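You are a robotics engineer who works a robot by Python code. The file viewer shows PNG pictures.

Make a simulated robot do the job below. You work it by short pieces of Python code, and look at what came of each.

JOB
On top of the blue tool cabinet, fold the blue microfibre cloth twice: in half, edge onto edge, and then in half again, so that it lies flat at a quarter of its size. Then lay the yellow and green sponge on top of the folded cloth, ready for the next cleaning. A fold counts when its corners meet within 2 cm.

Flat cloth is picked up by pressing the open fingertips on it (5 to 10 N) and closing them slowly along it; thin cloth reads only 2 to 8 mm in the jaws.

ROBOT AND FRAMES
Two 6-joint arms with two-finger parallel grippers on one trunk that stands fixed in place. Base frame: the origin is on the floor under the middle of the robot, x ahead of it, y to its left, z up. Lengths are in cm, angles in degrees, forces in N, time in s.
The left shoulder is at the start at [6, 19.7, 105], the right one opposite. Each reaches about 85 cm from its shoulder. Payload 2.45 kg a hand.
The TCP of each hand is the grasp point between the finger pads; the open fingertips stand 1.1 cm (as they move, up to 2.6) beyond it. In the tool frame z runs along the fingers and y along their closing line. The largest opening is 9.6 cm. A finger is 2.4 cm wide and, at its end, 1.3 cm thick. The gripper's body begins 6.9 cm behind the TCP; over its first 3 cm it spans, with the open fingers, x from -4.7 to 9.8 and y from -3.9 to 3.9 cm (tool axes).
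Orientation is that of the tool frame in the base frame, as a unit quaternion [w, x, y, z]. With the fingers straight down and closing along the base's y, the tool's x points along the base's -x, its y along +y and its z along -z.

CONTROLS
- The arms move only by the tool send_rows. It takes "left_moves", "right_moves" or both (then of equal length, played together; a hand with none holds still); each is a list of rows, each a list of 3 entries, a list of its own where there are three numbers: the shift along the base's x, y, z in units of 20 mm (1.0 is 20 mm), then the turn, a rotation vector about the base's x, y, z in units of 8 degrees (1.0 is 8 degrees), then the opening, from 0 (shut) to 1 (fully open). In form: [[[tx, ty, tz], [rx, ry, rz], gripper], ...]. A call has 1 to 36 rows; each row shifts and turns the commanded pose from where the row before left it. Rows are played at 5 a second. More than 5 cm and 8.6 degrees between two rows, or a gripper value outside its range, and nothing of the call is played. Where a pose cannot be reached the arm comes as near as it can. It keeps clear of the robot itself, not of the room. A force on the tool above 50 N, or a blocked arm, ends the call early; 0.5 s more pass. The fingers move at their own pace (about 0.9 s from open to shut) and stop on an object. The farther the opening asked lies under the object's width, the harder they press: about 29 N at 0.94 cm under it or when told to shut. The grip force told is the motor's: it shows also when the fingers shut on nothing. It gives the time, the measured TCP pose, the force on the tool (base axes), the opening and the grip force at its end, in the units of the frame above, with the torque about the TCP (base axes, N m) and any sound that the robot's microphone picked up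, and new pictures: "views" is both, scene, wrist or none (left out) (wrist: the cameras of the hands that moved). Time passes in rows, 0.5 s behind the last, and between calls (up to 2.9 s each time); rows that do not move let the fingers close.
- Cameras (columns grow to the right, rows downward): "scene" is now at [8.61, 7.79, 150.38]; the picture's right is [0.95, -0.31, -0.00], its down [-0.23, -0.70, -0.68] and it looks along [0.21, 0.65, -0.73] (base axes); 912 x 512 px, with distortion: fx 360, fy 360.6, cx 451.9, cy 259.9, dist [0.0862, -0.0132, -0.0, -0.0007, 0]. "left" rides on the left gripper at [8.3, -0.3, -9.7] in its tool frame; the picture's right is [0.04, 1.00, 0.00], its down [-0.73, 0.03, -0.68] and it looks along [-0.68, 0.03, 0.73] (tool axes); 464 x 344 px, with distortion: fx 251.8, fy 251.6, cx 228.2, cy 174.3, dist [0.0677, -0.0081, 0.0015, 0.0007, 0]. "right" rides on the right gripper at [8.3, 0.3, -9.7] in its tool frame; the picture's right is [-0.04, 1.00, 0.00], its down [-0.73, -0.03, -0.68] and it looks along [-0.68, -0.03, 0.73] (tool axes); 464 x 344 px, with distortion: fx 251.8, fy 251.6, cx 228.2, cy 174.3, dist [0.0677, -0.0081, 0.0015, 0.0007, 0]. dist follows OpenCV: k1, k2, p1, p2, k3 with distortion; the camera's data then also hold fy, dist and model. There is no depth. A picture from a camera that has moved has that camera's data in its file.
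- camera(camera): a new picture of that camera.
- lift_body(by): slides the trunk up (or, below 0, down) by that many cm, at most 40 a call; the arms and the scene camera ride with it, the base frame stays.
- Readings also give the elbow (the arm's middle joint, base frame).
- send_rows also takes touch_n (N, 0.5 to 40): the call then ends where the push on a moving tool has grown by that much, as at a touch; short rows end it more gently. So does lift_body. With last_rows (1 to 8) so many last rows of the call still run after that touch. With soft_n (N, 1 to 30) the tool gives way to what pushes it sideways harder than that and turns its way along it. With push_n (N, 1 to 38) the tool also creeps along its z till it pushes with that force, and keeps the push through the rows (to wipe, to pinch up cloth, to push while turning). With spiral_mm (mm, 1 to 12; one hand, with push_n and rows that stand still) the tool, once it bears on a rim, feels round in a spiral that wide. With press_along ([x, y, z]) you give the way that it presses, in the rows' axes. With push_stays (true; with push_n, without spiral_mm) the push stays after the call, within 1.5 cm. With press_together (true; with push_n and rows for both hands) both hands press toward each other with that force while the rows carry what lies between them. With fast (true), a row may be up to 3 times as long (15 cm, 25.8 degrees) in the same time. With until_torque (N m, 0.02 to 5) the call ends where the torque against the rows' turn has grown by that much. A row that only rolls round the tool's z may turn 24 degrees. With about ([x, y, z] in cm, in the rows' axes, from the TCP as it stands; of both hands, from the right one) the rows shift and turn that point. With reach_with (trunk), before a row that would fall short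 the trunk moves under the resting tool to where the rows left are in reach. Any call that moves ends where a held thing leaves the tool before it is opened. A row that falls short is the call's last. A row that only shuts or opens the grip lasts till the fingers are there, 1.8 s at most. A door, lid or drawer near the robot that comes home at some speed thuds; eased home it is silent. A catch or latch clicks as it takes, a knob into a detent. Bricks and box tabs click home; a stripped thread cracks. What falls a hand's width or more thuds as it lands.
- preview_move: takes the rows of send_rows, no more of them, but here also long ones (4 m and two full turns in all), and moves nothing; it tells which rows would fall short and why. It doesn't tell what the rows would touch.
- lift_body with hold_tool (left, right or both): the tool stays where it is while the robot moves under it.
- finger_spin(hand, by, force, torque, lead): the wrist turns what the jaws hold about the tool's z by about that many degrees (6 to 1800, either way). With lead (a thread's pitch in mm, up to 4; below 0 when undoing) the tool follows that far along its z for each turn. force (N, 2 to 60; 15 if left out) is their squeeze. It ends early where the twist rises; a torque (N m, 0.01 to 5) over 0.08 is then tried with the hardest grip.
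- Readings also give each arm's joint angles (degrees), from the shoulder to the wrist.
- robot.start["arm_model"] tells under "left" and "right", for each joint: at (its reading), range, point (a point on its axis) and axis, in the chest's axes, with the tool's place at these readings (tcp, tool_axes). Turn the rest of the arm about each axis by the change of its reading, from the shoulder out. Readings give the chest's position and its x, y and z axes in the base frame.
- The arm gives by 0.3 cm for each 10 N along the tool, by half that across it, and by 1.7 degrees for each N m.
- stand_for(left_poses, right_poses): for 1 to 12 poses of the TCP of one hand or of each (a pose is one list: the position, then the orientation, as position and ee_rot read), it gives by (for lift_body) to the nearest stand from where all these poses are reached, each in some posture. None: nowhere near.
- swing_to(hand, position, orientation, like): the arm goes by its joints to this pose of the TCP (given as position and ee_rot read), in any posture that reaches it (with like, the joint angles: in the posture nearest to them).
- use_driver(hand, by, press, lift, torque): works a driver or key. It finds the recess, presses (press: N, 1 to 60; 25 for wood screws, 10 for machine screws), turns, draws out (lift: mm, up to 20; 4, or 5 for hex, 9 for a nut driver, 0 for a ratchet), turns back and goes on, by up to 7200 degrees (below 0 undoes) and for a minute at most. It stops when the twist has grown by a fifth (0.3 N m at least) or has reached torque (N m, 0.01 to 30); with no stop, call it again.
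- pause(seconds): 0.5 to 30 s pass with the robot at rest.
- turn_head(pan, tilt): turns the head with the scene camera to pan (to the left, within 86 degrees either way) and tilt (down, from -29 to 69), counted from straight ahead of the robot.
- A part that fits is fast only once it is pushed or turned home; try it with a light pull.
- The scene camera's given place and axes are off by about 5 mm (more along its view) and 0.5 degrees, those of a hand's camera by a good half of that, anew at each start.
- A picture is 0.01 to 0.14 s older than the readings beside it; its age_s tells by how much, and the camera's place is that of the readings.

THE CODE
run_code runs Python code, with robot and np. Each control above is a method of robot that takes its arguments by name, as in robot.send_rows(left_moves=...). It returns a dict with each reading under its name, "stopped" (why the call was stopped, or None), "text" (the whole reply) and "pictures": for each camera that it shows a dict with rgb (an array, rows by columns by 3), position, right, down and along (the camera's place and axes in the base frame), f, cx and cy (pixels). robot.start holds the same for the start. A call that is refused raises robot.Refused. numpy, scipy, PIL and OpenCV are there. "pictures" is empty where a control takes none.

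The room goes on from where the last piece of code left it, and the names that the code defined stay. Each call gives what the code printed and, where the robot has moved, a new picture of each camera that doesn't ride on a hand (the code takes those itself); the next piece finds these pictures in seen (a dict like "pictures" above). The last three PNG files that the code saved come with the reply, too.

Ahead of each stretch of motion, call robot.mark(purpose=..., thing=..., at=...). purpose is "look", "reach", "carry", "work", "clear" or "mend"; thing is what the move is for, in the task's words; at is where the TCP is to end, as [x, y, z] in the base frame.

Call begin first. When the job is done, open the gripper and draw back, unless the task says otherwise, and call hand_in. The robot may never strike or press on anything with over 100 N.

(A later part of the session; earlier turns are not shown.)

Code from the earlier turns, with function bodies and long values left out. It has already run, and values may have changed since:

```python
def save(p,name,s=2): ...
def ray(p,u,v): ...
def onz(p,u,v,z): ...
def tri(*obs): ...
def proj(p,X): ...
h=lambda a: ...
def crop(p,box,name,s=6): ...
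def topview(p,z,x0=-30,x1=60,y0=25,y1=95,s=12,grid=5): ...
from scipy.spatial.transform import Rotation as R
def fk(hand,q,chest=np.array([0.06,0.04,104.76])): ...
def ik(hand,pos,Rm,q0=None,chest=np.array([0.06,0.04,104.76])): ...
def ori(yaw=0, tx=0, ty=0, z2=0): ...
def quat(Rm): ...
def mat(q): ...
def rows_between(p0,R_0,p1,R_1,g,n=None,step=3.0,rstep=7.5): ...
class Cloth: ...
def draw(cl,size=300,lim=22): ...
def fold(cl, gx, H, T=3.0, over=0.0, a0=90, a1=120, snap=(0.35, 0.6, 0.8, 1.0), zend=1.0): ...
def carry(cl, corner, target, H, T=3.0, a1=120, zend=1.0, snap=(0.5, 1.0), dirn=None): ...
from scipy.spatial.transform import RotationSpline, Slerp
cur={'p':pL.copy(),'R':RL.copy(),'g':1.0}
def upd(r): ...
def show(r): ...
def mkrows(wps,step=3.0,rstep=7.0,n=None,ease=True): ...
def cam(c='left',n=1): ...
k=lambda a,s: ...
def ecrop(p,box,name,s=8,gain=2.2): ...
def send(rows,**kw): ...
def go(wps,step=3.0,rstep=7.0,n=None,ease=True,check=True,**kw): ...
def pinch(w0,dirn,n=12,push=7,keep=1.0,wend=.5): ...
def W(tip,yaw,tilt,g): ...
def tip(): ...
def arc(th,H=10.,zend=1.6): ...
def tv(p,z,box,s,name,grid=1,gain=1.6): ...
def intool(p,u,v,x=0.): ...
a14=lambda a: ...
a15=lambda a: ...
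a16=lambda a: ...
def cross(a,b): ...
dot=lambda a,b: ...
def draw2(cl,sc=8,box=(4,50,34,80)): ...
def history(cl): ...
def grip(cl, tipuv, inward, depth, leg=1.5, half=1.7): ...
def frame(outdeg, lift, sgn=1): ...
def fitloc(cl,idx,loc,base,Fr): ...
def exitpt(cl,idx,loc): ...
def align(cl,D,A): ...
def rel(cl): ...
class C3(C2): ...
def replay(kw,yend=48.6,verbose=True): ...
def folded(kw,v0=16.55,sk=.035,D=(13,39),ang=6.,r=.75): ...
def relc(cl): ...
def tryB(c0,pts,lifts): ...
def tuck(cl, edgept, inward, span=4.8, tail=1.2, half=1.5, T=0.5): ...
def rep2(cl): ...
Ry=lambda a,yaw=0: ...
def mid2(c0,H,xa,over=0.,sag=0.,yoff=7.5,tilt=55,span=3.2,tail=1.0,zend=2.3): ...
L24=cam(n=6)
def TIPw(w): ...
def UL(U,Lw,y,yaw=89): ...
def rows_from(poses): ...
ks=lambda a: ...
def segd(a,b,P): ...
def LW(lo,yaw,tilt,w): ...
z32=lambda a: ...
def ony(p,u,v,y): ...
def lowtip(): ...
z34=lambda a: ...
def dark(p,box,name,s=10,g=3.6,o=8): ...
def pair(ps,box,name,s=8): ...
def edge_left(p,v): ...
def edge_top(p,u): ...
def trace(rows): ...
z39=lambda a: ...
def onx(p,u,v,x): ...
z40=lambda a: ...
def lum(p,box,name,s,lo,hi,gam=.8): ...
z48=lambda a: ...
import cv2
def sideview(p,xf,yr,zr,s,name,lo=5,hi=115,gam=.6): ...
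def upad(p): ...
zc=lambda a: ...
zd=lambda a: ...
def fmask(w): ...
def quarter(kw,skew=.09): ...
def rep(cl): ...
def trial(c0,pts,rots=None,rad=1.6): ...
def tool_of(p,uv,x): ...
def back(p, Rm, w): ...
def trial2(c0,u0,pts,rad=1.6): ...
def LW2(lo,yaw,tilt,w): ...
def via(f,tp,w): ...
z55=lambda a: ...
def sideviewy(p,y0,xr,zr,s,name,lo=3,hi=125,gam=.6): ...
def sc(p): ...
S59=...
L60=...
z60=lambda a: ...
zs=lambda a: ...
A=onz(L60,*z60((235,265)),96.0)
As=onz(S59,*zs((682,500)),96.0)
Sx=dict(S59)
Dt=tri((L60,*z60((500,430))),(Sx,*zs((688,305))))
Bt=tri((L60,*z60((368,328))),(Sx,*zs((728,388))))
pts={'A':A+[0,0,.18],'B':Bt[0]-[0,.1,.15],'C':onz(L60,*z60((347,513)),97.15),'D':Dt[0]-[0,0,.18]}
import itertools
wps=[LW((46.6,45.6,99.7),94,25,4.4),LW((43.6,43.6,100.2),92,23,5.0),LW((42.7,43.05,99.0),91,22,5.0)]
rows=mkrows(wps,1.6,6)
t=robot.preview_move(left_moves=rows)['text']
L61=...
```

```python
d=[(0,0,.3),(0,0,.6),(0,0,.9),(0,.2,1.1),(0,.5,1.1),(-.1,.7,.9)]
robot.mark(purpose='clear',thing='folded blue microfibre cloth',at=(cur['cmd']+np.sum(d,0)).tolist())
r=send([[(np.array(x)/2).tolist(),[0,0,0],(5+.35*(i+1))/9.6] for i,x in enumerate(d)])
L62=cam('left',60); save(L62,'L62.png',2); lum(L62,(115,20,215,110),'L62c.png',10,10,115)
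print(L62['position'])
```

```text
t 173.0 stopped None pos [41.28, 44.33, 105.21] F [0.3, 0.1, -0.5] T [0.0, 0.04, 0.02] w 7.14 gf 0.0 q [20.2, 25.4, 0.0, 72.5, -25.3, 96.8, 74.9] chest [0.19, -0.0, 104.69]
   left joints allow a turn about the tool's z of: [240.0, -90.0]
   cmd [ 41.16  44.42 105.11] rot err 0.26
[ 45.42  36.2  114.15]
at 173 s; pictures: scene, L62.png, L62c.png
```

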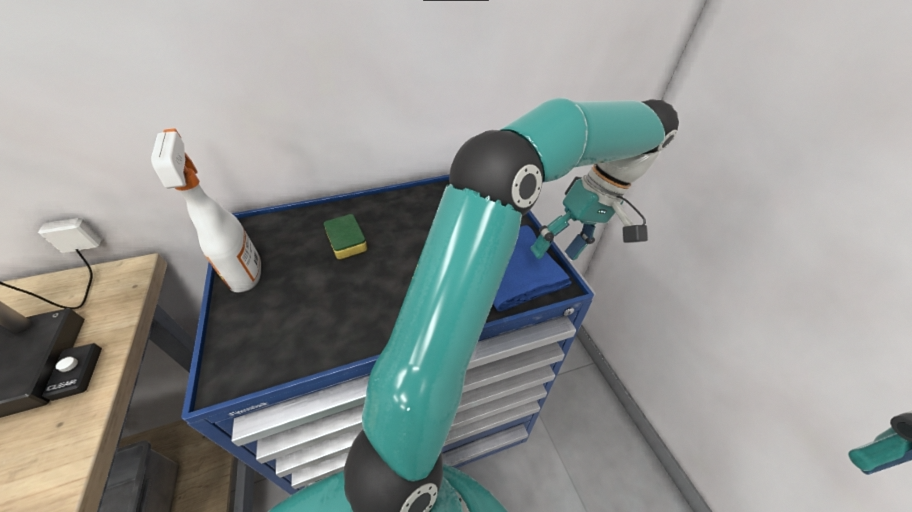

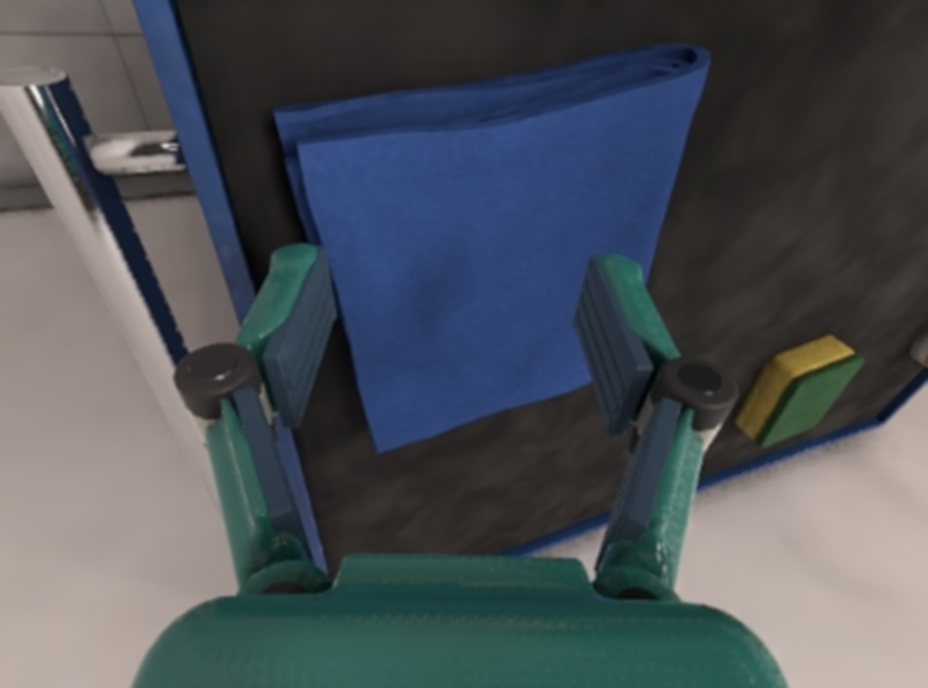

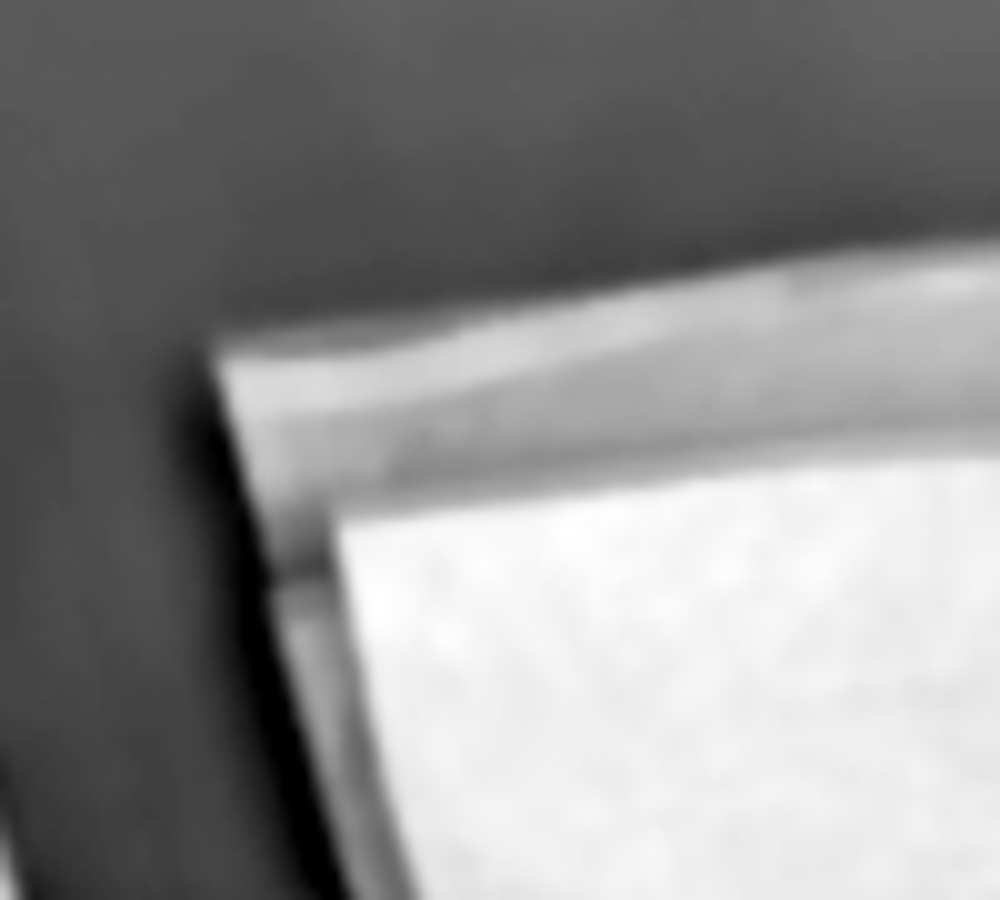

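```python
z62=lambda a:(115+(a[0]+.5)/10-.5,20+(a[1]+.5)/10-.5)
print('A',onz(L62,*z62((215,345)),96.0),'B',onz(L62,*z62((222,365)),96.8),'C',onz(L62,*z62((272,590)),97.0),'D',onz(L62,*z62((335,522)),97.9))
Rs=ori(0,0,0,97); end=(np.array([5.5,67.0,104.0]),Rs,9.4/9.6)
sl=Slerp([0,1],R.from_matrix(np.array([cur['Rc'],Rs])))
wps=[(np.array([30,52.5,106.8]),sl([.4]).as_matrix()[0],8.2/9.6),(np.array([12,63.5,106.5]),sl([.9]).as_matrix()[0],9.3/9.6),end]
robot.mark(purpose='reach',thing='yellow and green sponge',at=[5.4,67.5,98.9])
r=go(wps,step=3.7)
L63=cam('left',12); S63=cam('scene',50); save(L63,'L63.png',2); tv(L63,99.0,(-3,14,59,76),50,'t63.png',gain=1.3); lum(S63,(535,262,590,308),'S63z.png',20,15,125,.7)
```

```text
A [44.12 41.96 96.  ] B [44.16 41.82 96.8 ] C [44.13 43.12 97.  ] D [43.76 42.38 97.9 ]
t 176.9 stopped None pos [5.54, 67.06, 104.06] F [0.3, 0.0, 0.3] T [0.01, 0.01, -0.02] w 9.3 gf 0.1 q [90.8, 8.6, 0.0, 80.7, 0.4, 70.4, 6.0] chest [0.15, -0.0, 104.69]
   left joints allow a turn about the tool's z of: [170.0, -160.0]
   cmd [  5.5  67.  104. ] rot err 0.26
at 177 s; pictures: scene, L63.png, t63.png, S63z.png
```

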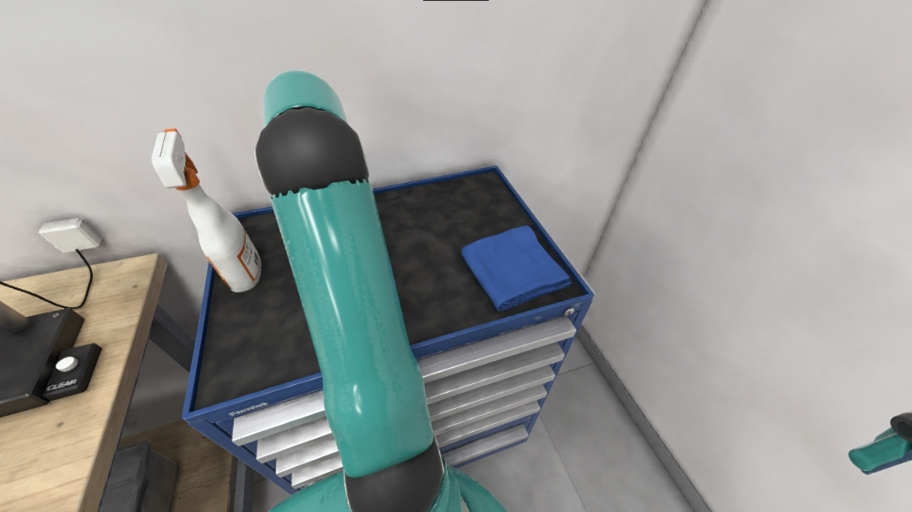

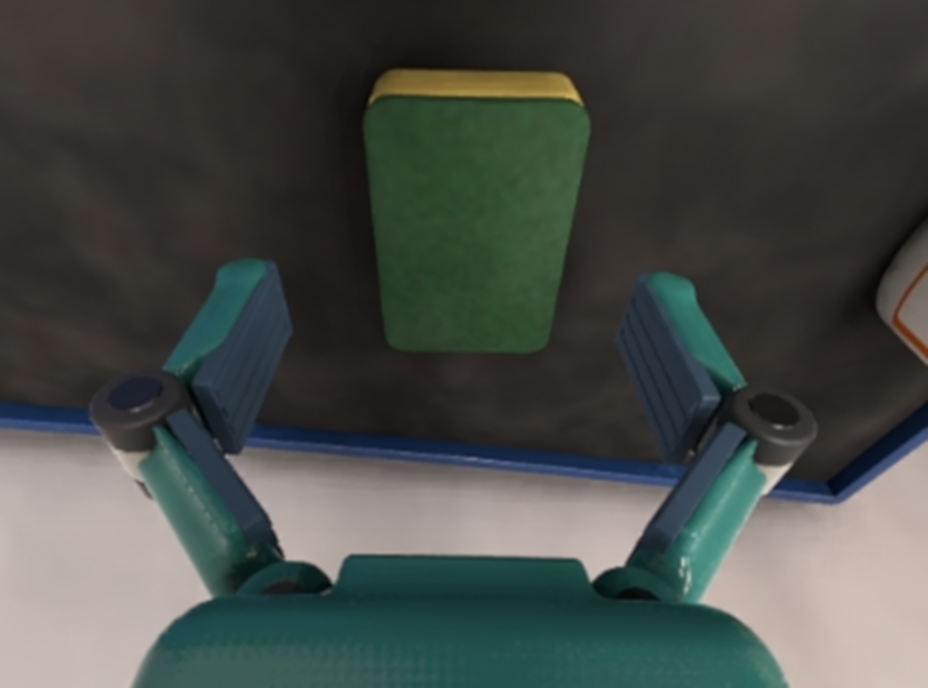

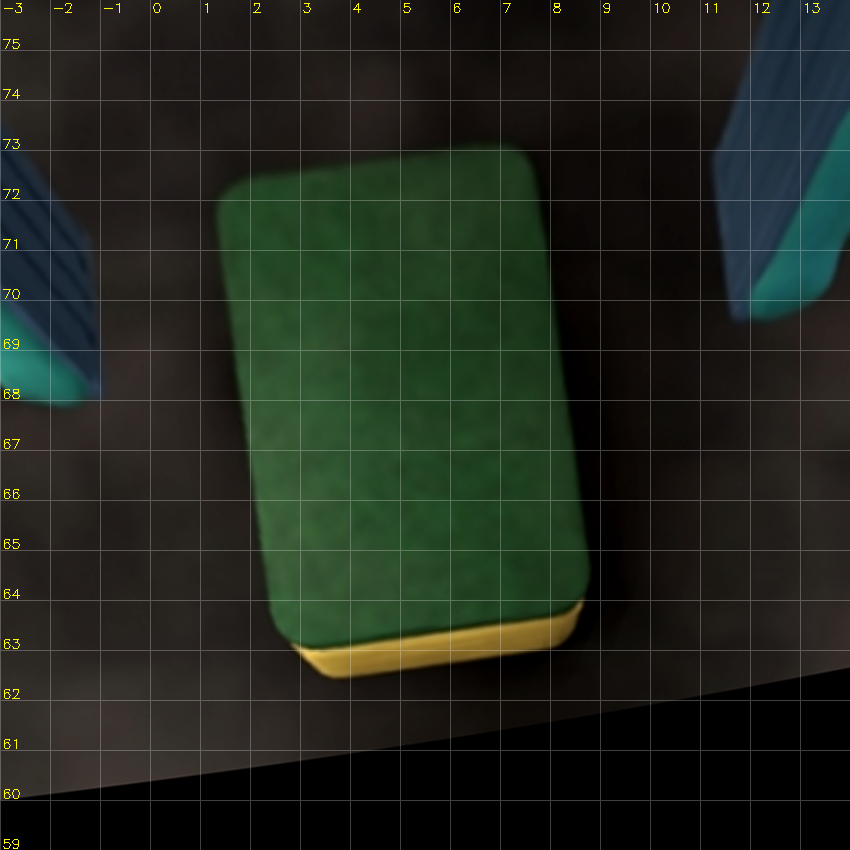

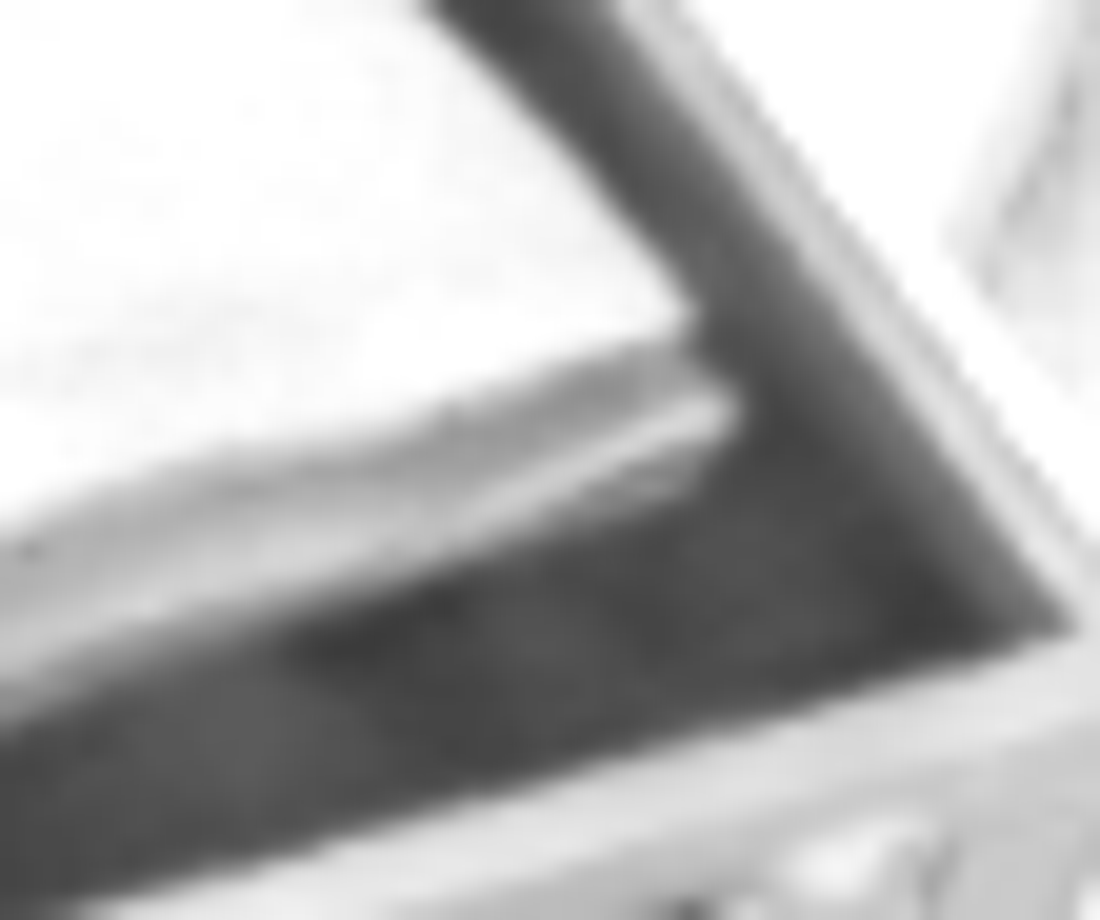

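```python
def gmask(p):
    a=p['rgb'].astype(float); return ((a[...,1]>a[...,0]*1.18)&(a[...,1]>a[...,2]*1.18)&(a[...,1]>35)).astype('u1')
def cen(p,z,near):
    m=gmask(p); n,lab,st,ce=cv2.connectedComponentsWithStats(m); u=proj(p,np.array(near))[0]; i=1+np.argmin(np.linalg.norm(ce[1:]-u,axis=1)+1e3*(st[1:,4]<60))
    c=cv2.findContours((lab==i).astype('u1'),cv2.RETR_EXTERNAL,cv2.CHAIN_APPROX_NONE)[0][0][:,0]
    P=np.array([onz(p,float(x),float(y),z)[:2] for x,y in c],'f4'); return cv2.minAreaRect(P)
for z in (98.4,98.8,99.2,99.6):
    print(z,[np.round(np.r_[e[0],e[1],e[2]],1).tolist() for e in (cen(L63,z,(5,68,99)),cen(L62,z,(5,68,99)),cen(L24,z,(5,68,99)))])
```

```text
98.4 [[5.0, 68.4, 6.8, 9.9, 7.9], [4.1, 68.6, 7.4, 10.7, 8.2], [4.9, 63.6, 3.8, 11.2, 39.5]]
98.8 [[5.0, 68.2, 6.6, 9.7, 7.9], [5.1, 67.8, 7.2, 10.5, 8.2], [5.2, 62.8, 3.6, 10.8, 39.5]]
99.2 [[5.1, 68.0, 6.4, 9.4, 7.9], [6.2, 67.0, 7.0, 10.2, 8.2], [5.6, 62.0, 3.5, 10.4, 39.5]]
99.6 [[5.1, 67.7, 6.3, 9.1, 7.9], [7.2, 66.1, 6.8, 9.9, 8.2], [5.9, 61.2, 3.4, 10.1, 39.5]]
at 177 s; pictures: none, as the robot has not moved
```

```python
Rs=ori(0,0,0,97.8)
cur['p']=cur['cmd'].copy(); cur['R']=cur['Rc']
rows=mkrows([(np.array([5.2,68.0,101.5]),Rs,8.9/9.6),(np.array([5.15,68.15,99.2]),Rs,8.3/9.6)],1.3,6)
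rows+=[[[0,0,0],[0,0,0],x/9.6] for x in (7.4,6.7,6.0)]
robot.mark(purpose='reach',thing='yellow and green sponge',at=[5.15,68.15,99.2])
r=send(rows,touch_n=10)
L64=cam('left',6); save(L64,'L64.png',2)
```

```text
t 180.5 stopped None pos [5.35, 67.96, 99.5] F [-1.5, 0.3, 1.8] T [-0.01, -0.02, 0.03] w 6.07 gf 2.0 q [91.2, 12.7, 0.0, 83.3, 0.5, 63.9, 6.1] chest [0.14, -0.0, 104.69]
   left joints allow a turn about the tool's z of: [170.0, -160.0]
   cmd [ 5.15 68.15 99.2 ] rot err 0.44
at 181 s; pictures: scene, L64.png
```

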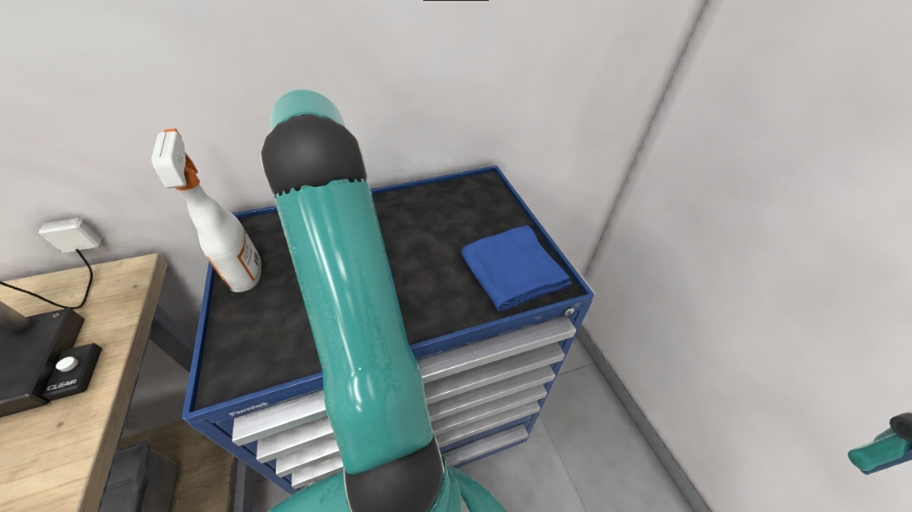

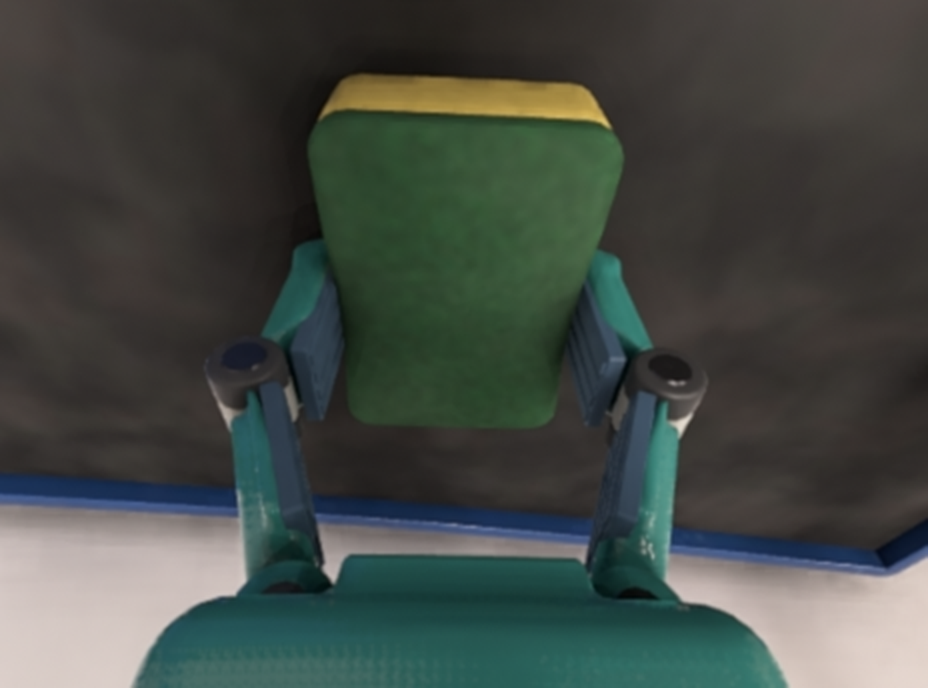

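```python
gs=5.55/9.6
robot.mark(purpose='carry',thing='yellow and green sponge',at=[39.0,47.8,101.0])
cur['g']=gs; cur['p']=cur['cmd'].copy(); cur['R']=cur['Rc']
Rs2=ori(0,0,0,97)
wps=[(np.array([5.6,67.9,102.2]),Rs,gs),(np.array([12,64.1,106.0]),Rs,gs),(np.array([32.5,51.6,106.8]),Rs2,gs),(np.array([39.0,47.8,103.6]),Rs2,gs)]
rows=[[[0,0,0],[0,0,0],gs]]+mkrows(wps,3.2,6)
t=robot.preview_move(left_moves=rows)['text']; print(t,len(rows))
if 'every row is in reach' in t:
    r=send(rows)
    L65=cam('left',12); S65=cam('scene',12); save(L65,'L65.png',2); pair([S65],(440,180,620,330),'S65c.png',6)
```

```text
every row is in reach 19
t 185.0 stopped None pos [39.04, 47.54, 103.6] F [0.0, -0.2, -0.2] T [0.01, 0.0, -0.01] w 5.59 gf 3.9 q [29.8, 10.0, 0.0, 92.8, -18.8, 67.8, 72.9] chest [0.16, -0.0, 104.69]
   left joints allow a turn about the tool's z of: [240.0, -100.0]
   cmd [ 39.   47.8 103.6] rot err 0.26
at 185 s; pictures: scene, L65.png, S65c.png
```

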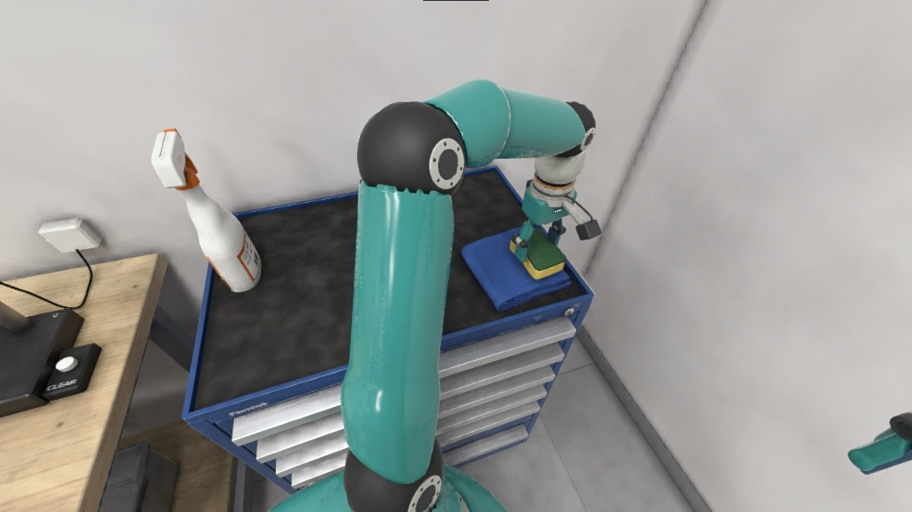

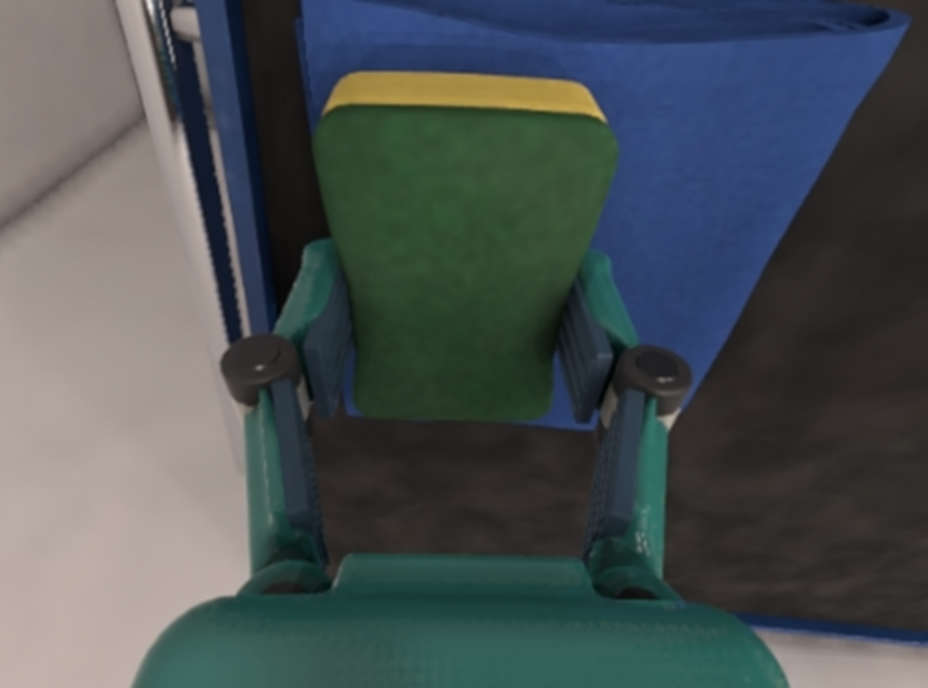

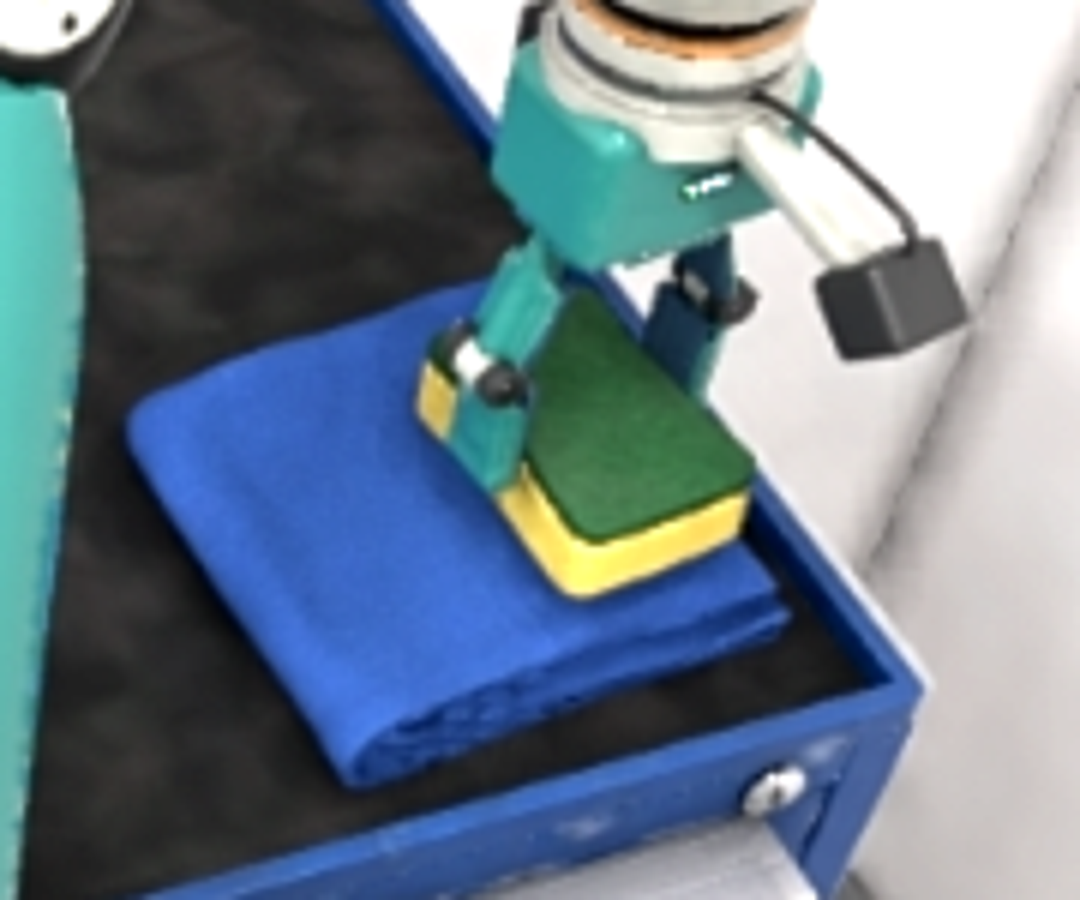

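```python
print('sponge bottom near edge',onz(L65,*k((350,72),2),100.1),onz(L65,*k((578,82),2),100.1),'top far',onz(L65,*k((365,416),2),102.85),onz(L65,*k((540,420),2),102.85))
d=[(0,.05,-.6),(0,.05,-.6),(0,0,-.5),(0,0,-.35),(0,0,-.3),(0,0,-.25),(0,0,-.2),(0,0,-.2),(0,0,-.15)]
robot.mark(purpose='carry',thing='yellow and green sponge',at=[39.0,47.8,100.8])
r=send([[(np.array(x)/2).tolist(),[0,0,0],gs] for x in d],touch_n=2.5)
L66=cam('left',12); S66=cam('scene',30); save(L66,'L66.png',2); pair([S66],(440,180,620,330),'S66c.png',6)
```

```text
sponge bottom near edge [ 42.41  43.47 100.1 ] [ 36.98  42.81 100.1 ] top far [ 41.36  52.9  102.85] [ 35.62  52.17 102.85]
t 187.0 stopped stopped in row 7 (left hand): the force on the tool changed by as much as was asked; the commanded pose now lies on the row's line, as far along as the tool got pos [38.97, 47.8, 101.35] F [-0.9, 0.1, 2.7] T [-0.02, 0.0, 0.0] w 5.67 gf 3.9 q [31.0, 11.5, 0.0, 95.1, -19.2, 63.8, 73.0] chest [0.15, -0.0, 104.69]
   left joints allow a turn about the tool's z of: [240.0, -100.0]
   stopped in row 7 (left hand): the force on the tool changed by as much as was asked; the commanded pose now lies on the row's line, as far along as the tool got
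   cmd [ 39.    47.87 101.35] rot err 0.23
at 187 s; pictures: scene, L66.png, S66c.png
```

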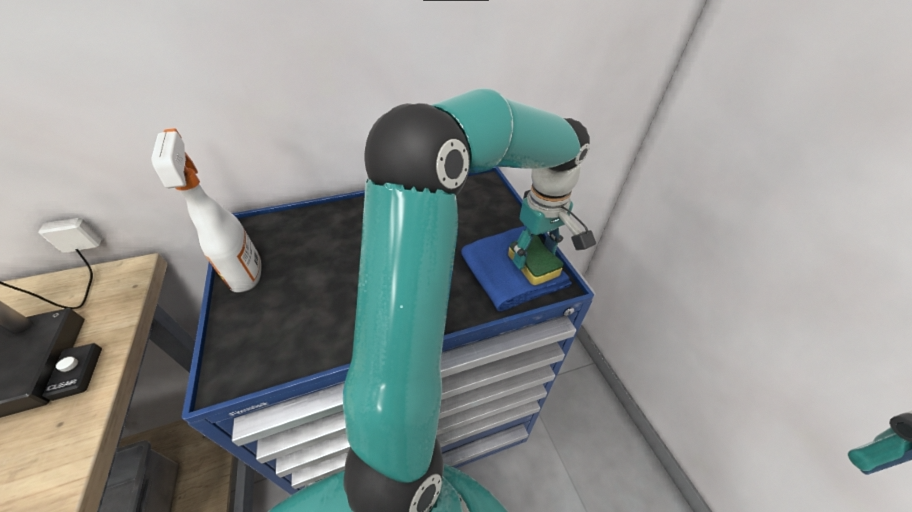

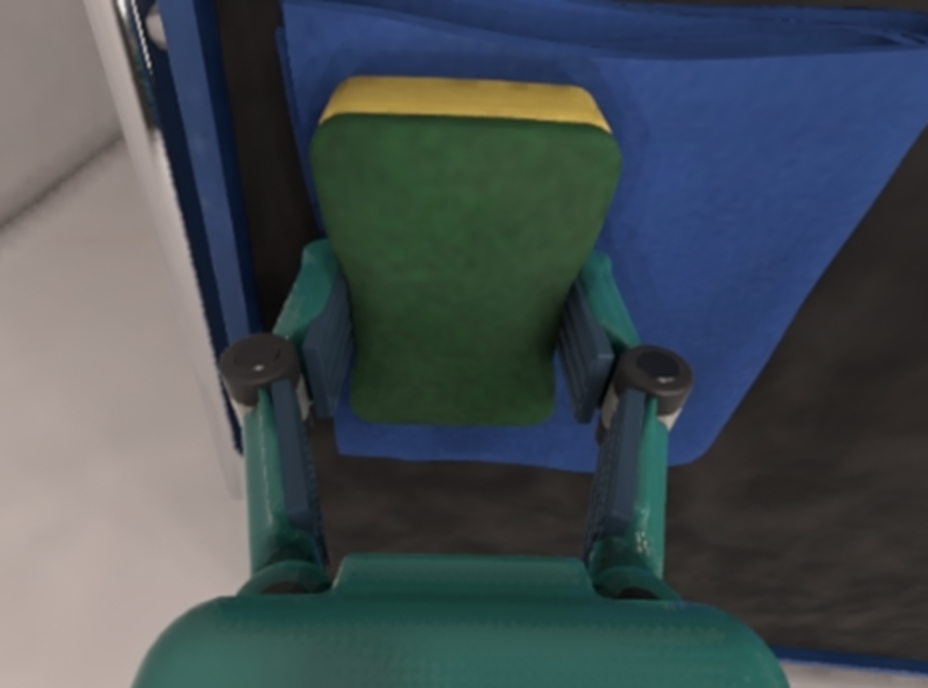

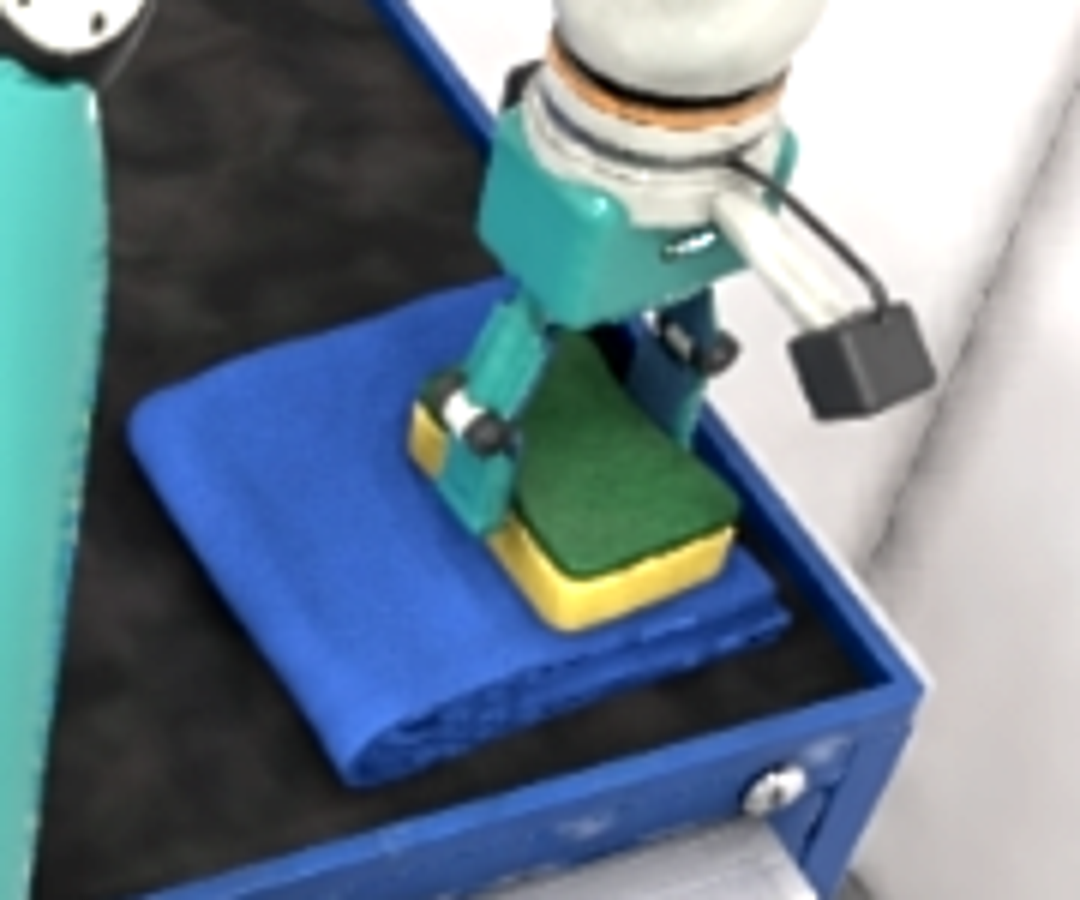

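```python
S66=cam('scene',60); L66=cam('left',30)
lum(S66,(535,262,590,308),'S66z.png',20,15,125,.7)
# set the scene camera right on the lip's inner corner
lip_s=onz(S63,*zs((1075,630)),96.88); lip_h=onz(L61,*k((204,115),2),96.88); print(lip_s,lip_h)
Sx=dict(S63); Sx['position']=np.array(S63['position'])+(lip_h-lip_s)
print('D before',tri((L62,*z62((335,522))),(Sx,*zs((700,312)))),'B',tri((L62,*z62((240,412))),(Sx,*zs((742,398)))),'A',tri((L62,*z62((215,345))),(Sx,*zs((688,500)))))
lum(L66,(125,0,205,60),'L66c.png',12,10,115)
```

```text
[45.2  39.04 96.88] [46.03 38.9  96.88]
D before (array([43.8 , 42.24, 98.39]), [np.float64(0.04442463947217073), np.float64(0.04442463947216505)]) B (array([44.17, 41.83, 97.55]), [np.float64(0.016840637600730478), np.float64(0.016840637600736143)]) A (array([44.12, 41.97, 95.89]), [np.float64(0.028467213332783226), np.float64(0.028467213332762045)])
at 187 s; pictures: S66z.png, L66c.png
```

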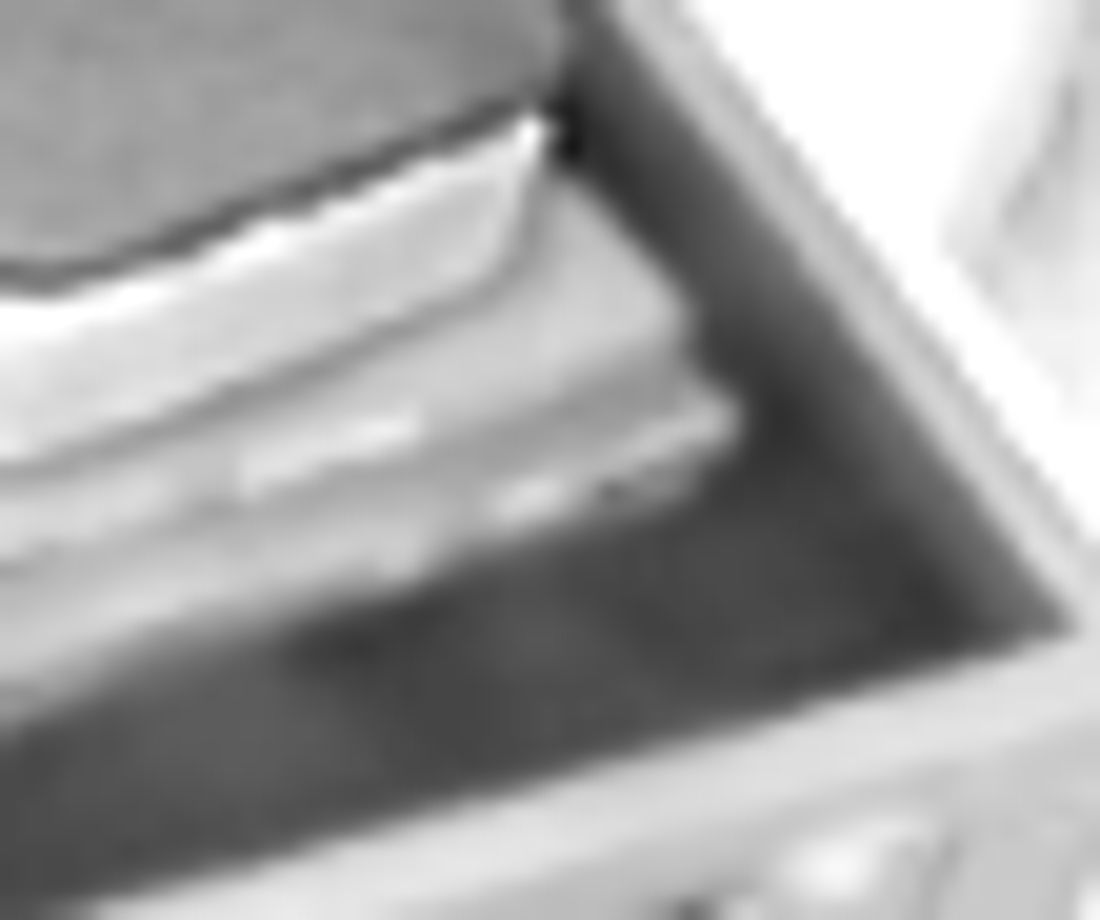

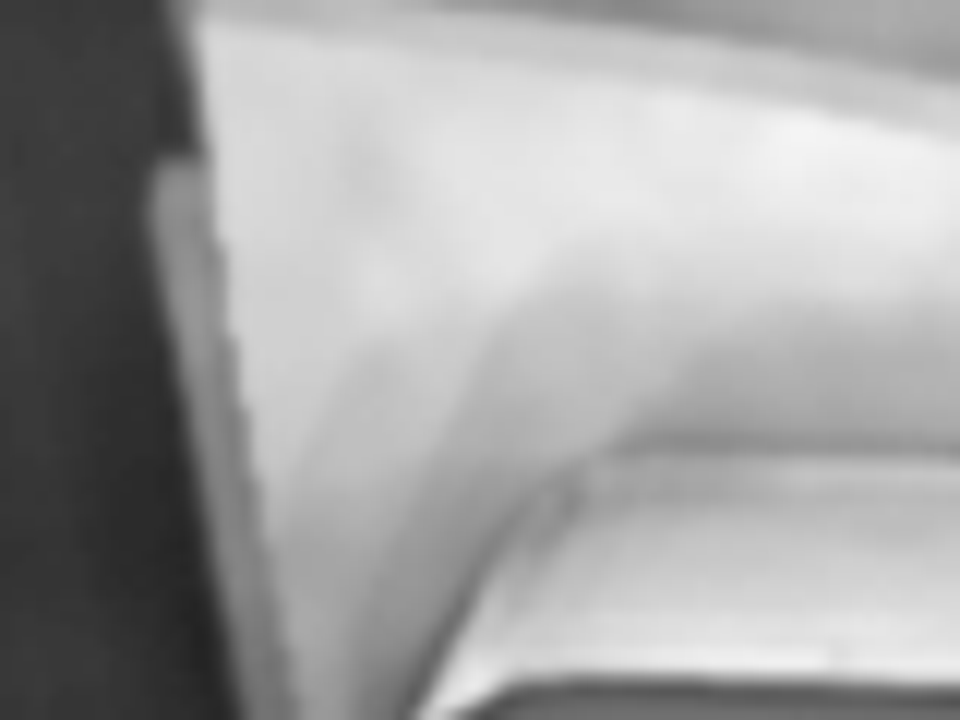

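```python
robot.mark(purpose='clear',thing='yellow and green sponge',at=[27,43,112])
cur['p']=cur['cmd'].copy(); cur['R']=cur['Rc']; cur['g']=8.4/9.6
c=cur['cmd']
rows=[[[0,0,0],[0,0,0],6.6/9.6],[[0,0,0],[0,0,0],7.6/9.6],[[0,0,.05],[0,0,0],8.4/9.6]]
cur['p']=c+[0,0,.1]
rows+=mkrows([(c+[0,0,3.8],cur['Rc'],8.8/9.6),(np.array([35.5,46.2,109.5]),ori(0,0,0,94),9.2/9.6),(np.array([27,43,112]),ori(0,0,0,88),1.0)],2.6,6)
t=robot.preview_move(left_moves=rows)['text']; print(t)
if 'every row is in reach' in t:
    r=send(rows)
    L67=cam('left',30); S67=cam('scene',50); save(L67,'L67.png',2); pair([S67],(440,195,620,330),'S67c.png',6); lum(S67,(535,262,590,308),'S67z.png',20,15,125,.7)
```

```text
every row is in reach
t 190.7 stopped None pos [26.98, 42.83, 111.91] F [-0.5, -0.2, -0.4] T [-0.02, 0.0, 0.02] w 9.57 gf 0.0 q [29.0, -14.3, 0.0, 106.9, -17.8, 77.6, 61.2] chest [0.16, 0.02, 104.69]
   left joints allow a turn about the tool's z of: [230.0, -110.0]
   cmd [ 27.  43. 112.] rot err 0.26
at 191 s; pictures: scene, L67.png, S67c.png, S67z.png
```

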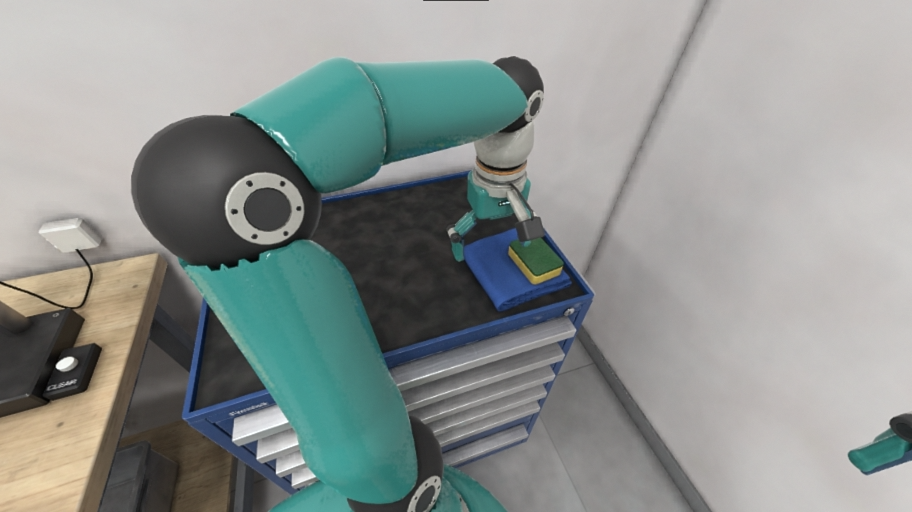

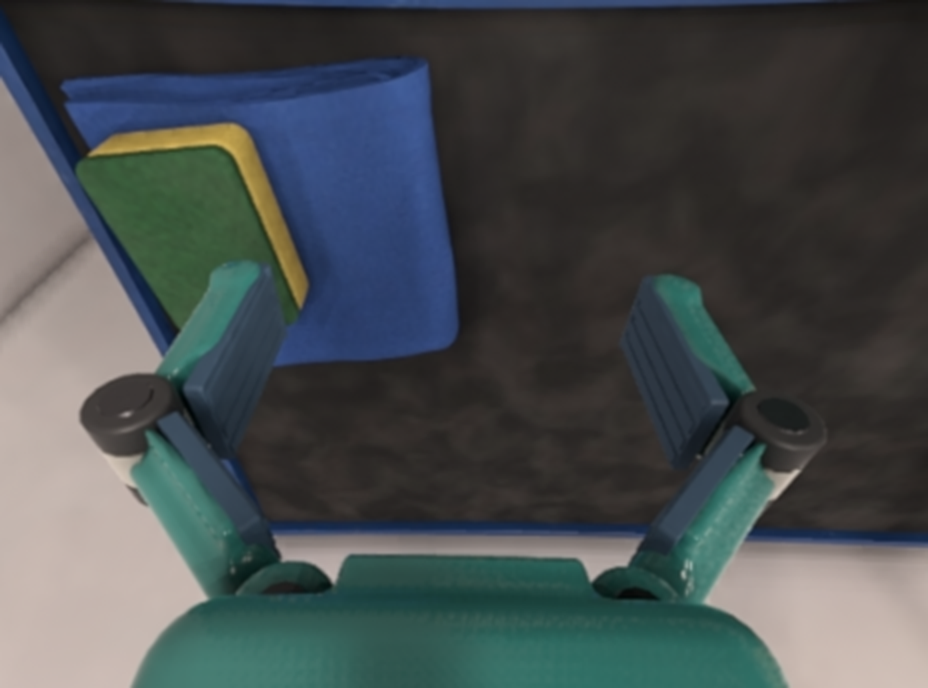

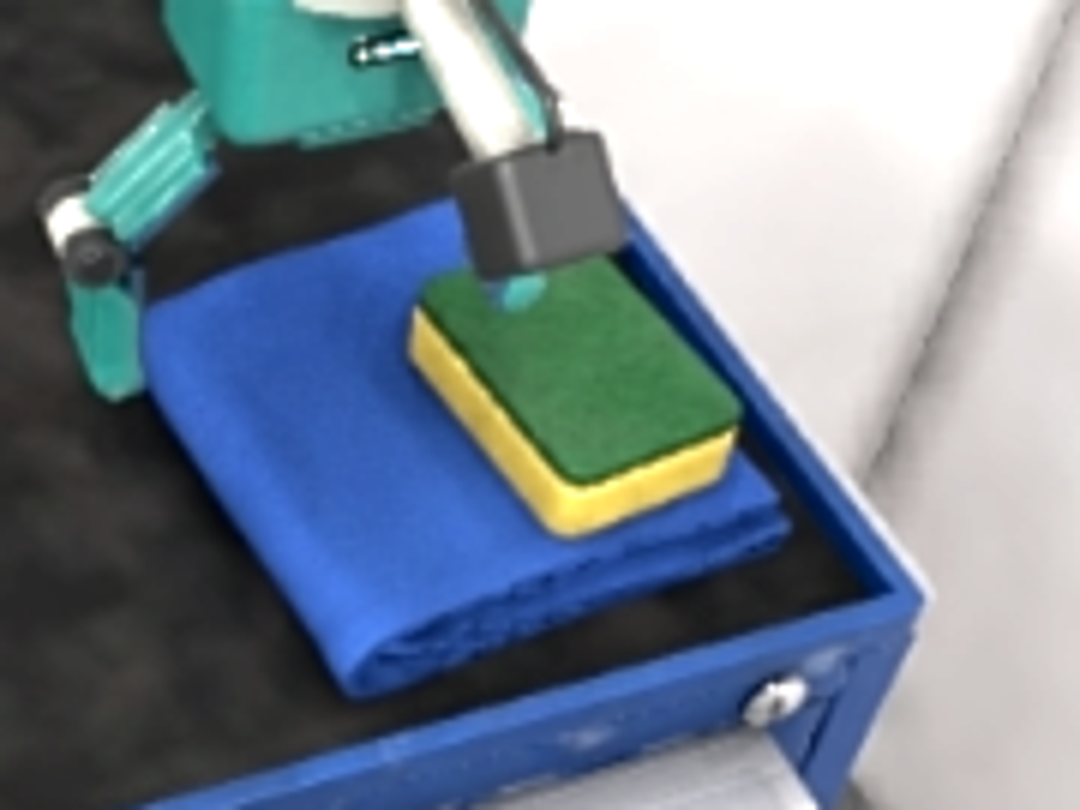

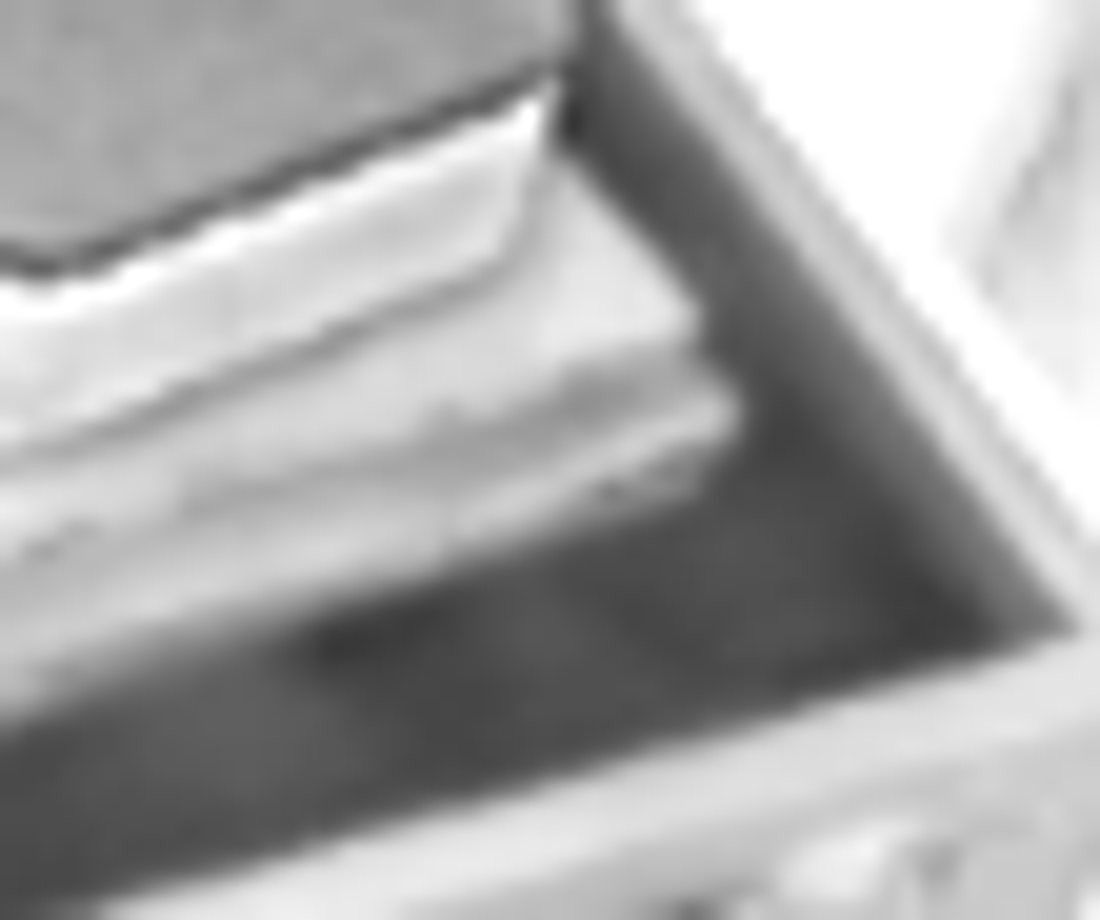

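```python
from PIL import Image
r1 = robot.camera(camera="scene")
r2 = robot.camera(camera="left")
s = r1["pictures"]["scene"]["rgb"]
l = r2["pictures"]["left"]["rgb"]
Image.fromarray(np.asarray(s).astype(np.uint8)).save("final_scene.png")
Image.fromarray(np.asarray(l).astype(np.uint8)).resize((928,688), Image.LANCZOS).save("final_left.png")
print(r2["text"][:1200])
```

```text
taken
at 191 s; pictures: final_scene.png, final_left.png
```

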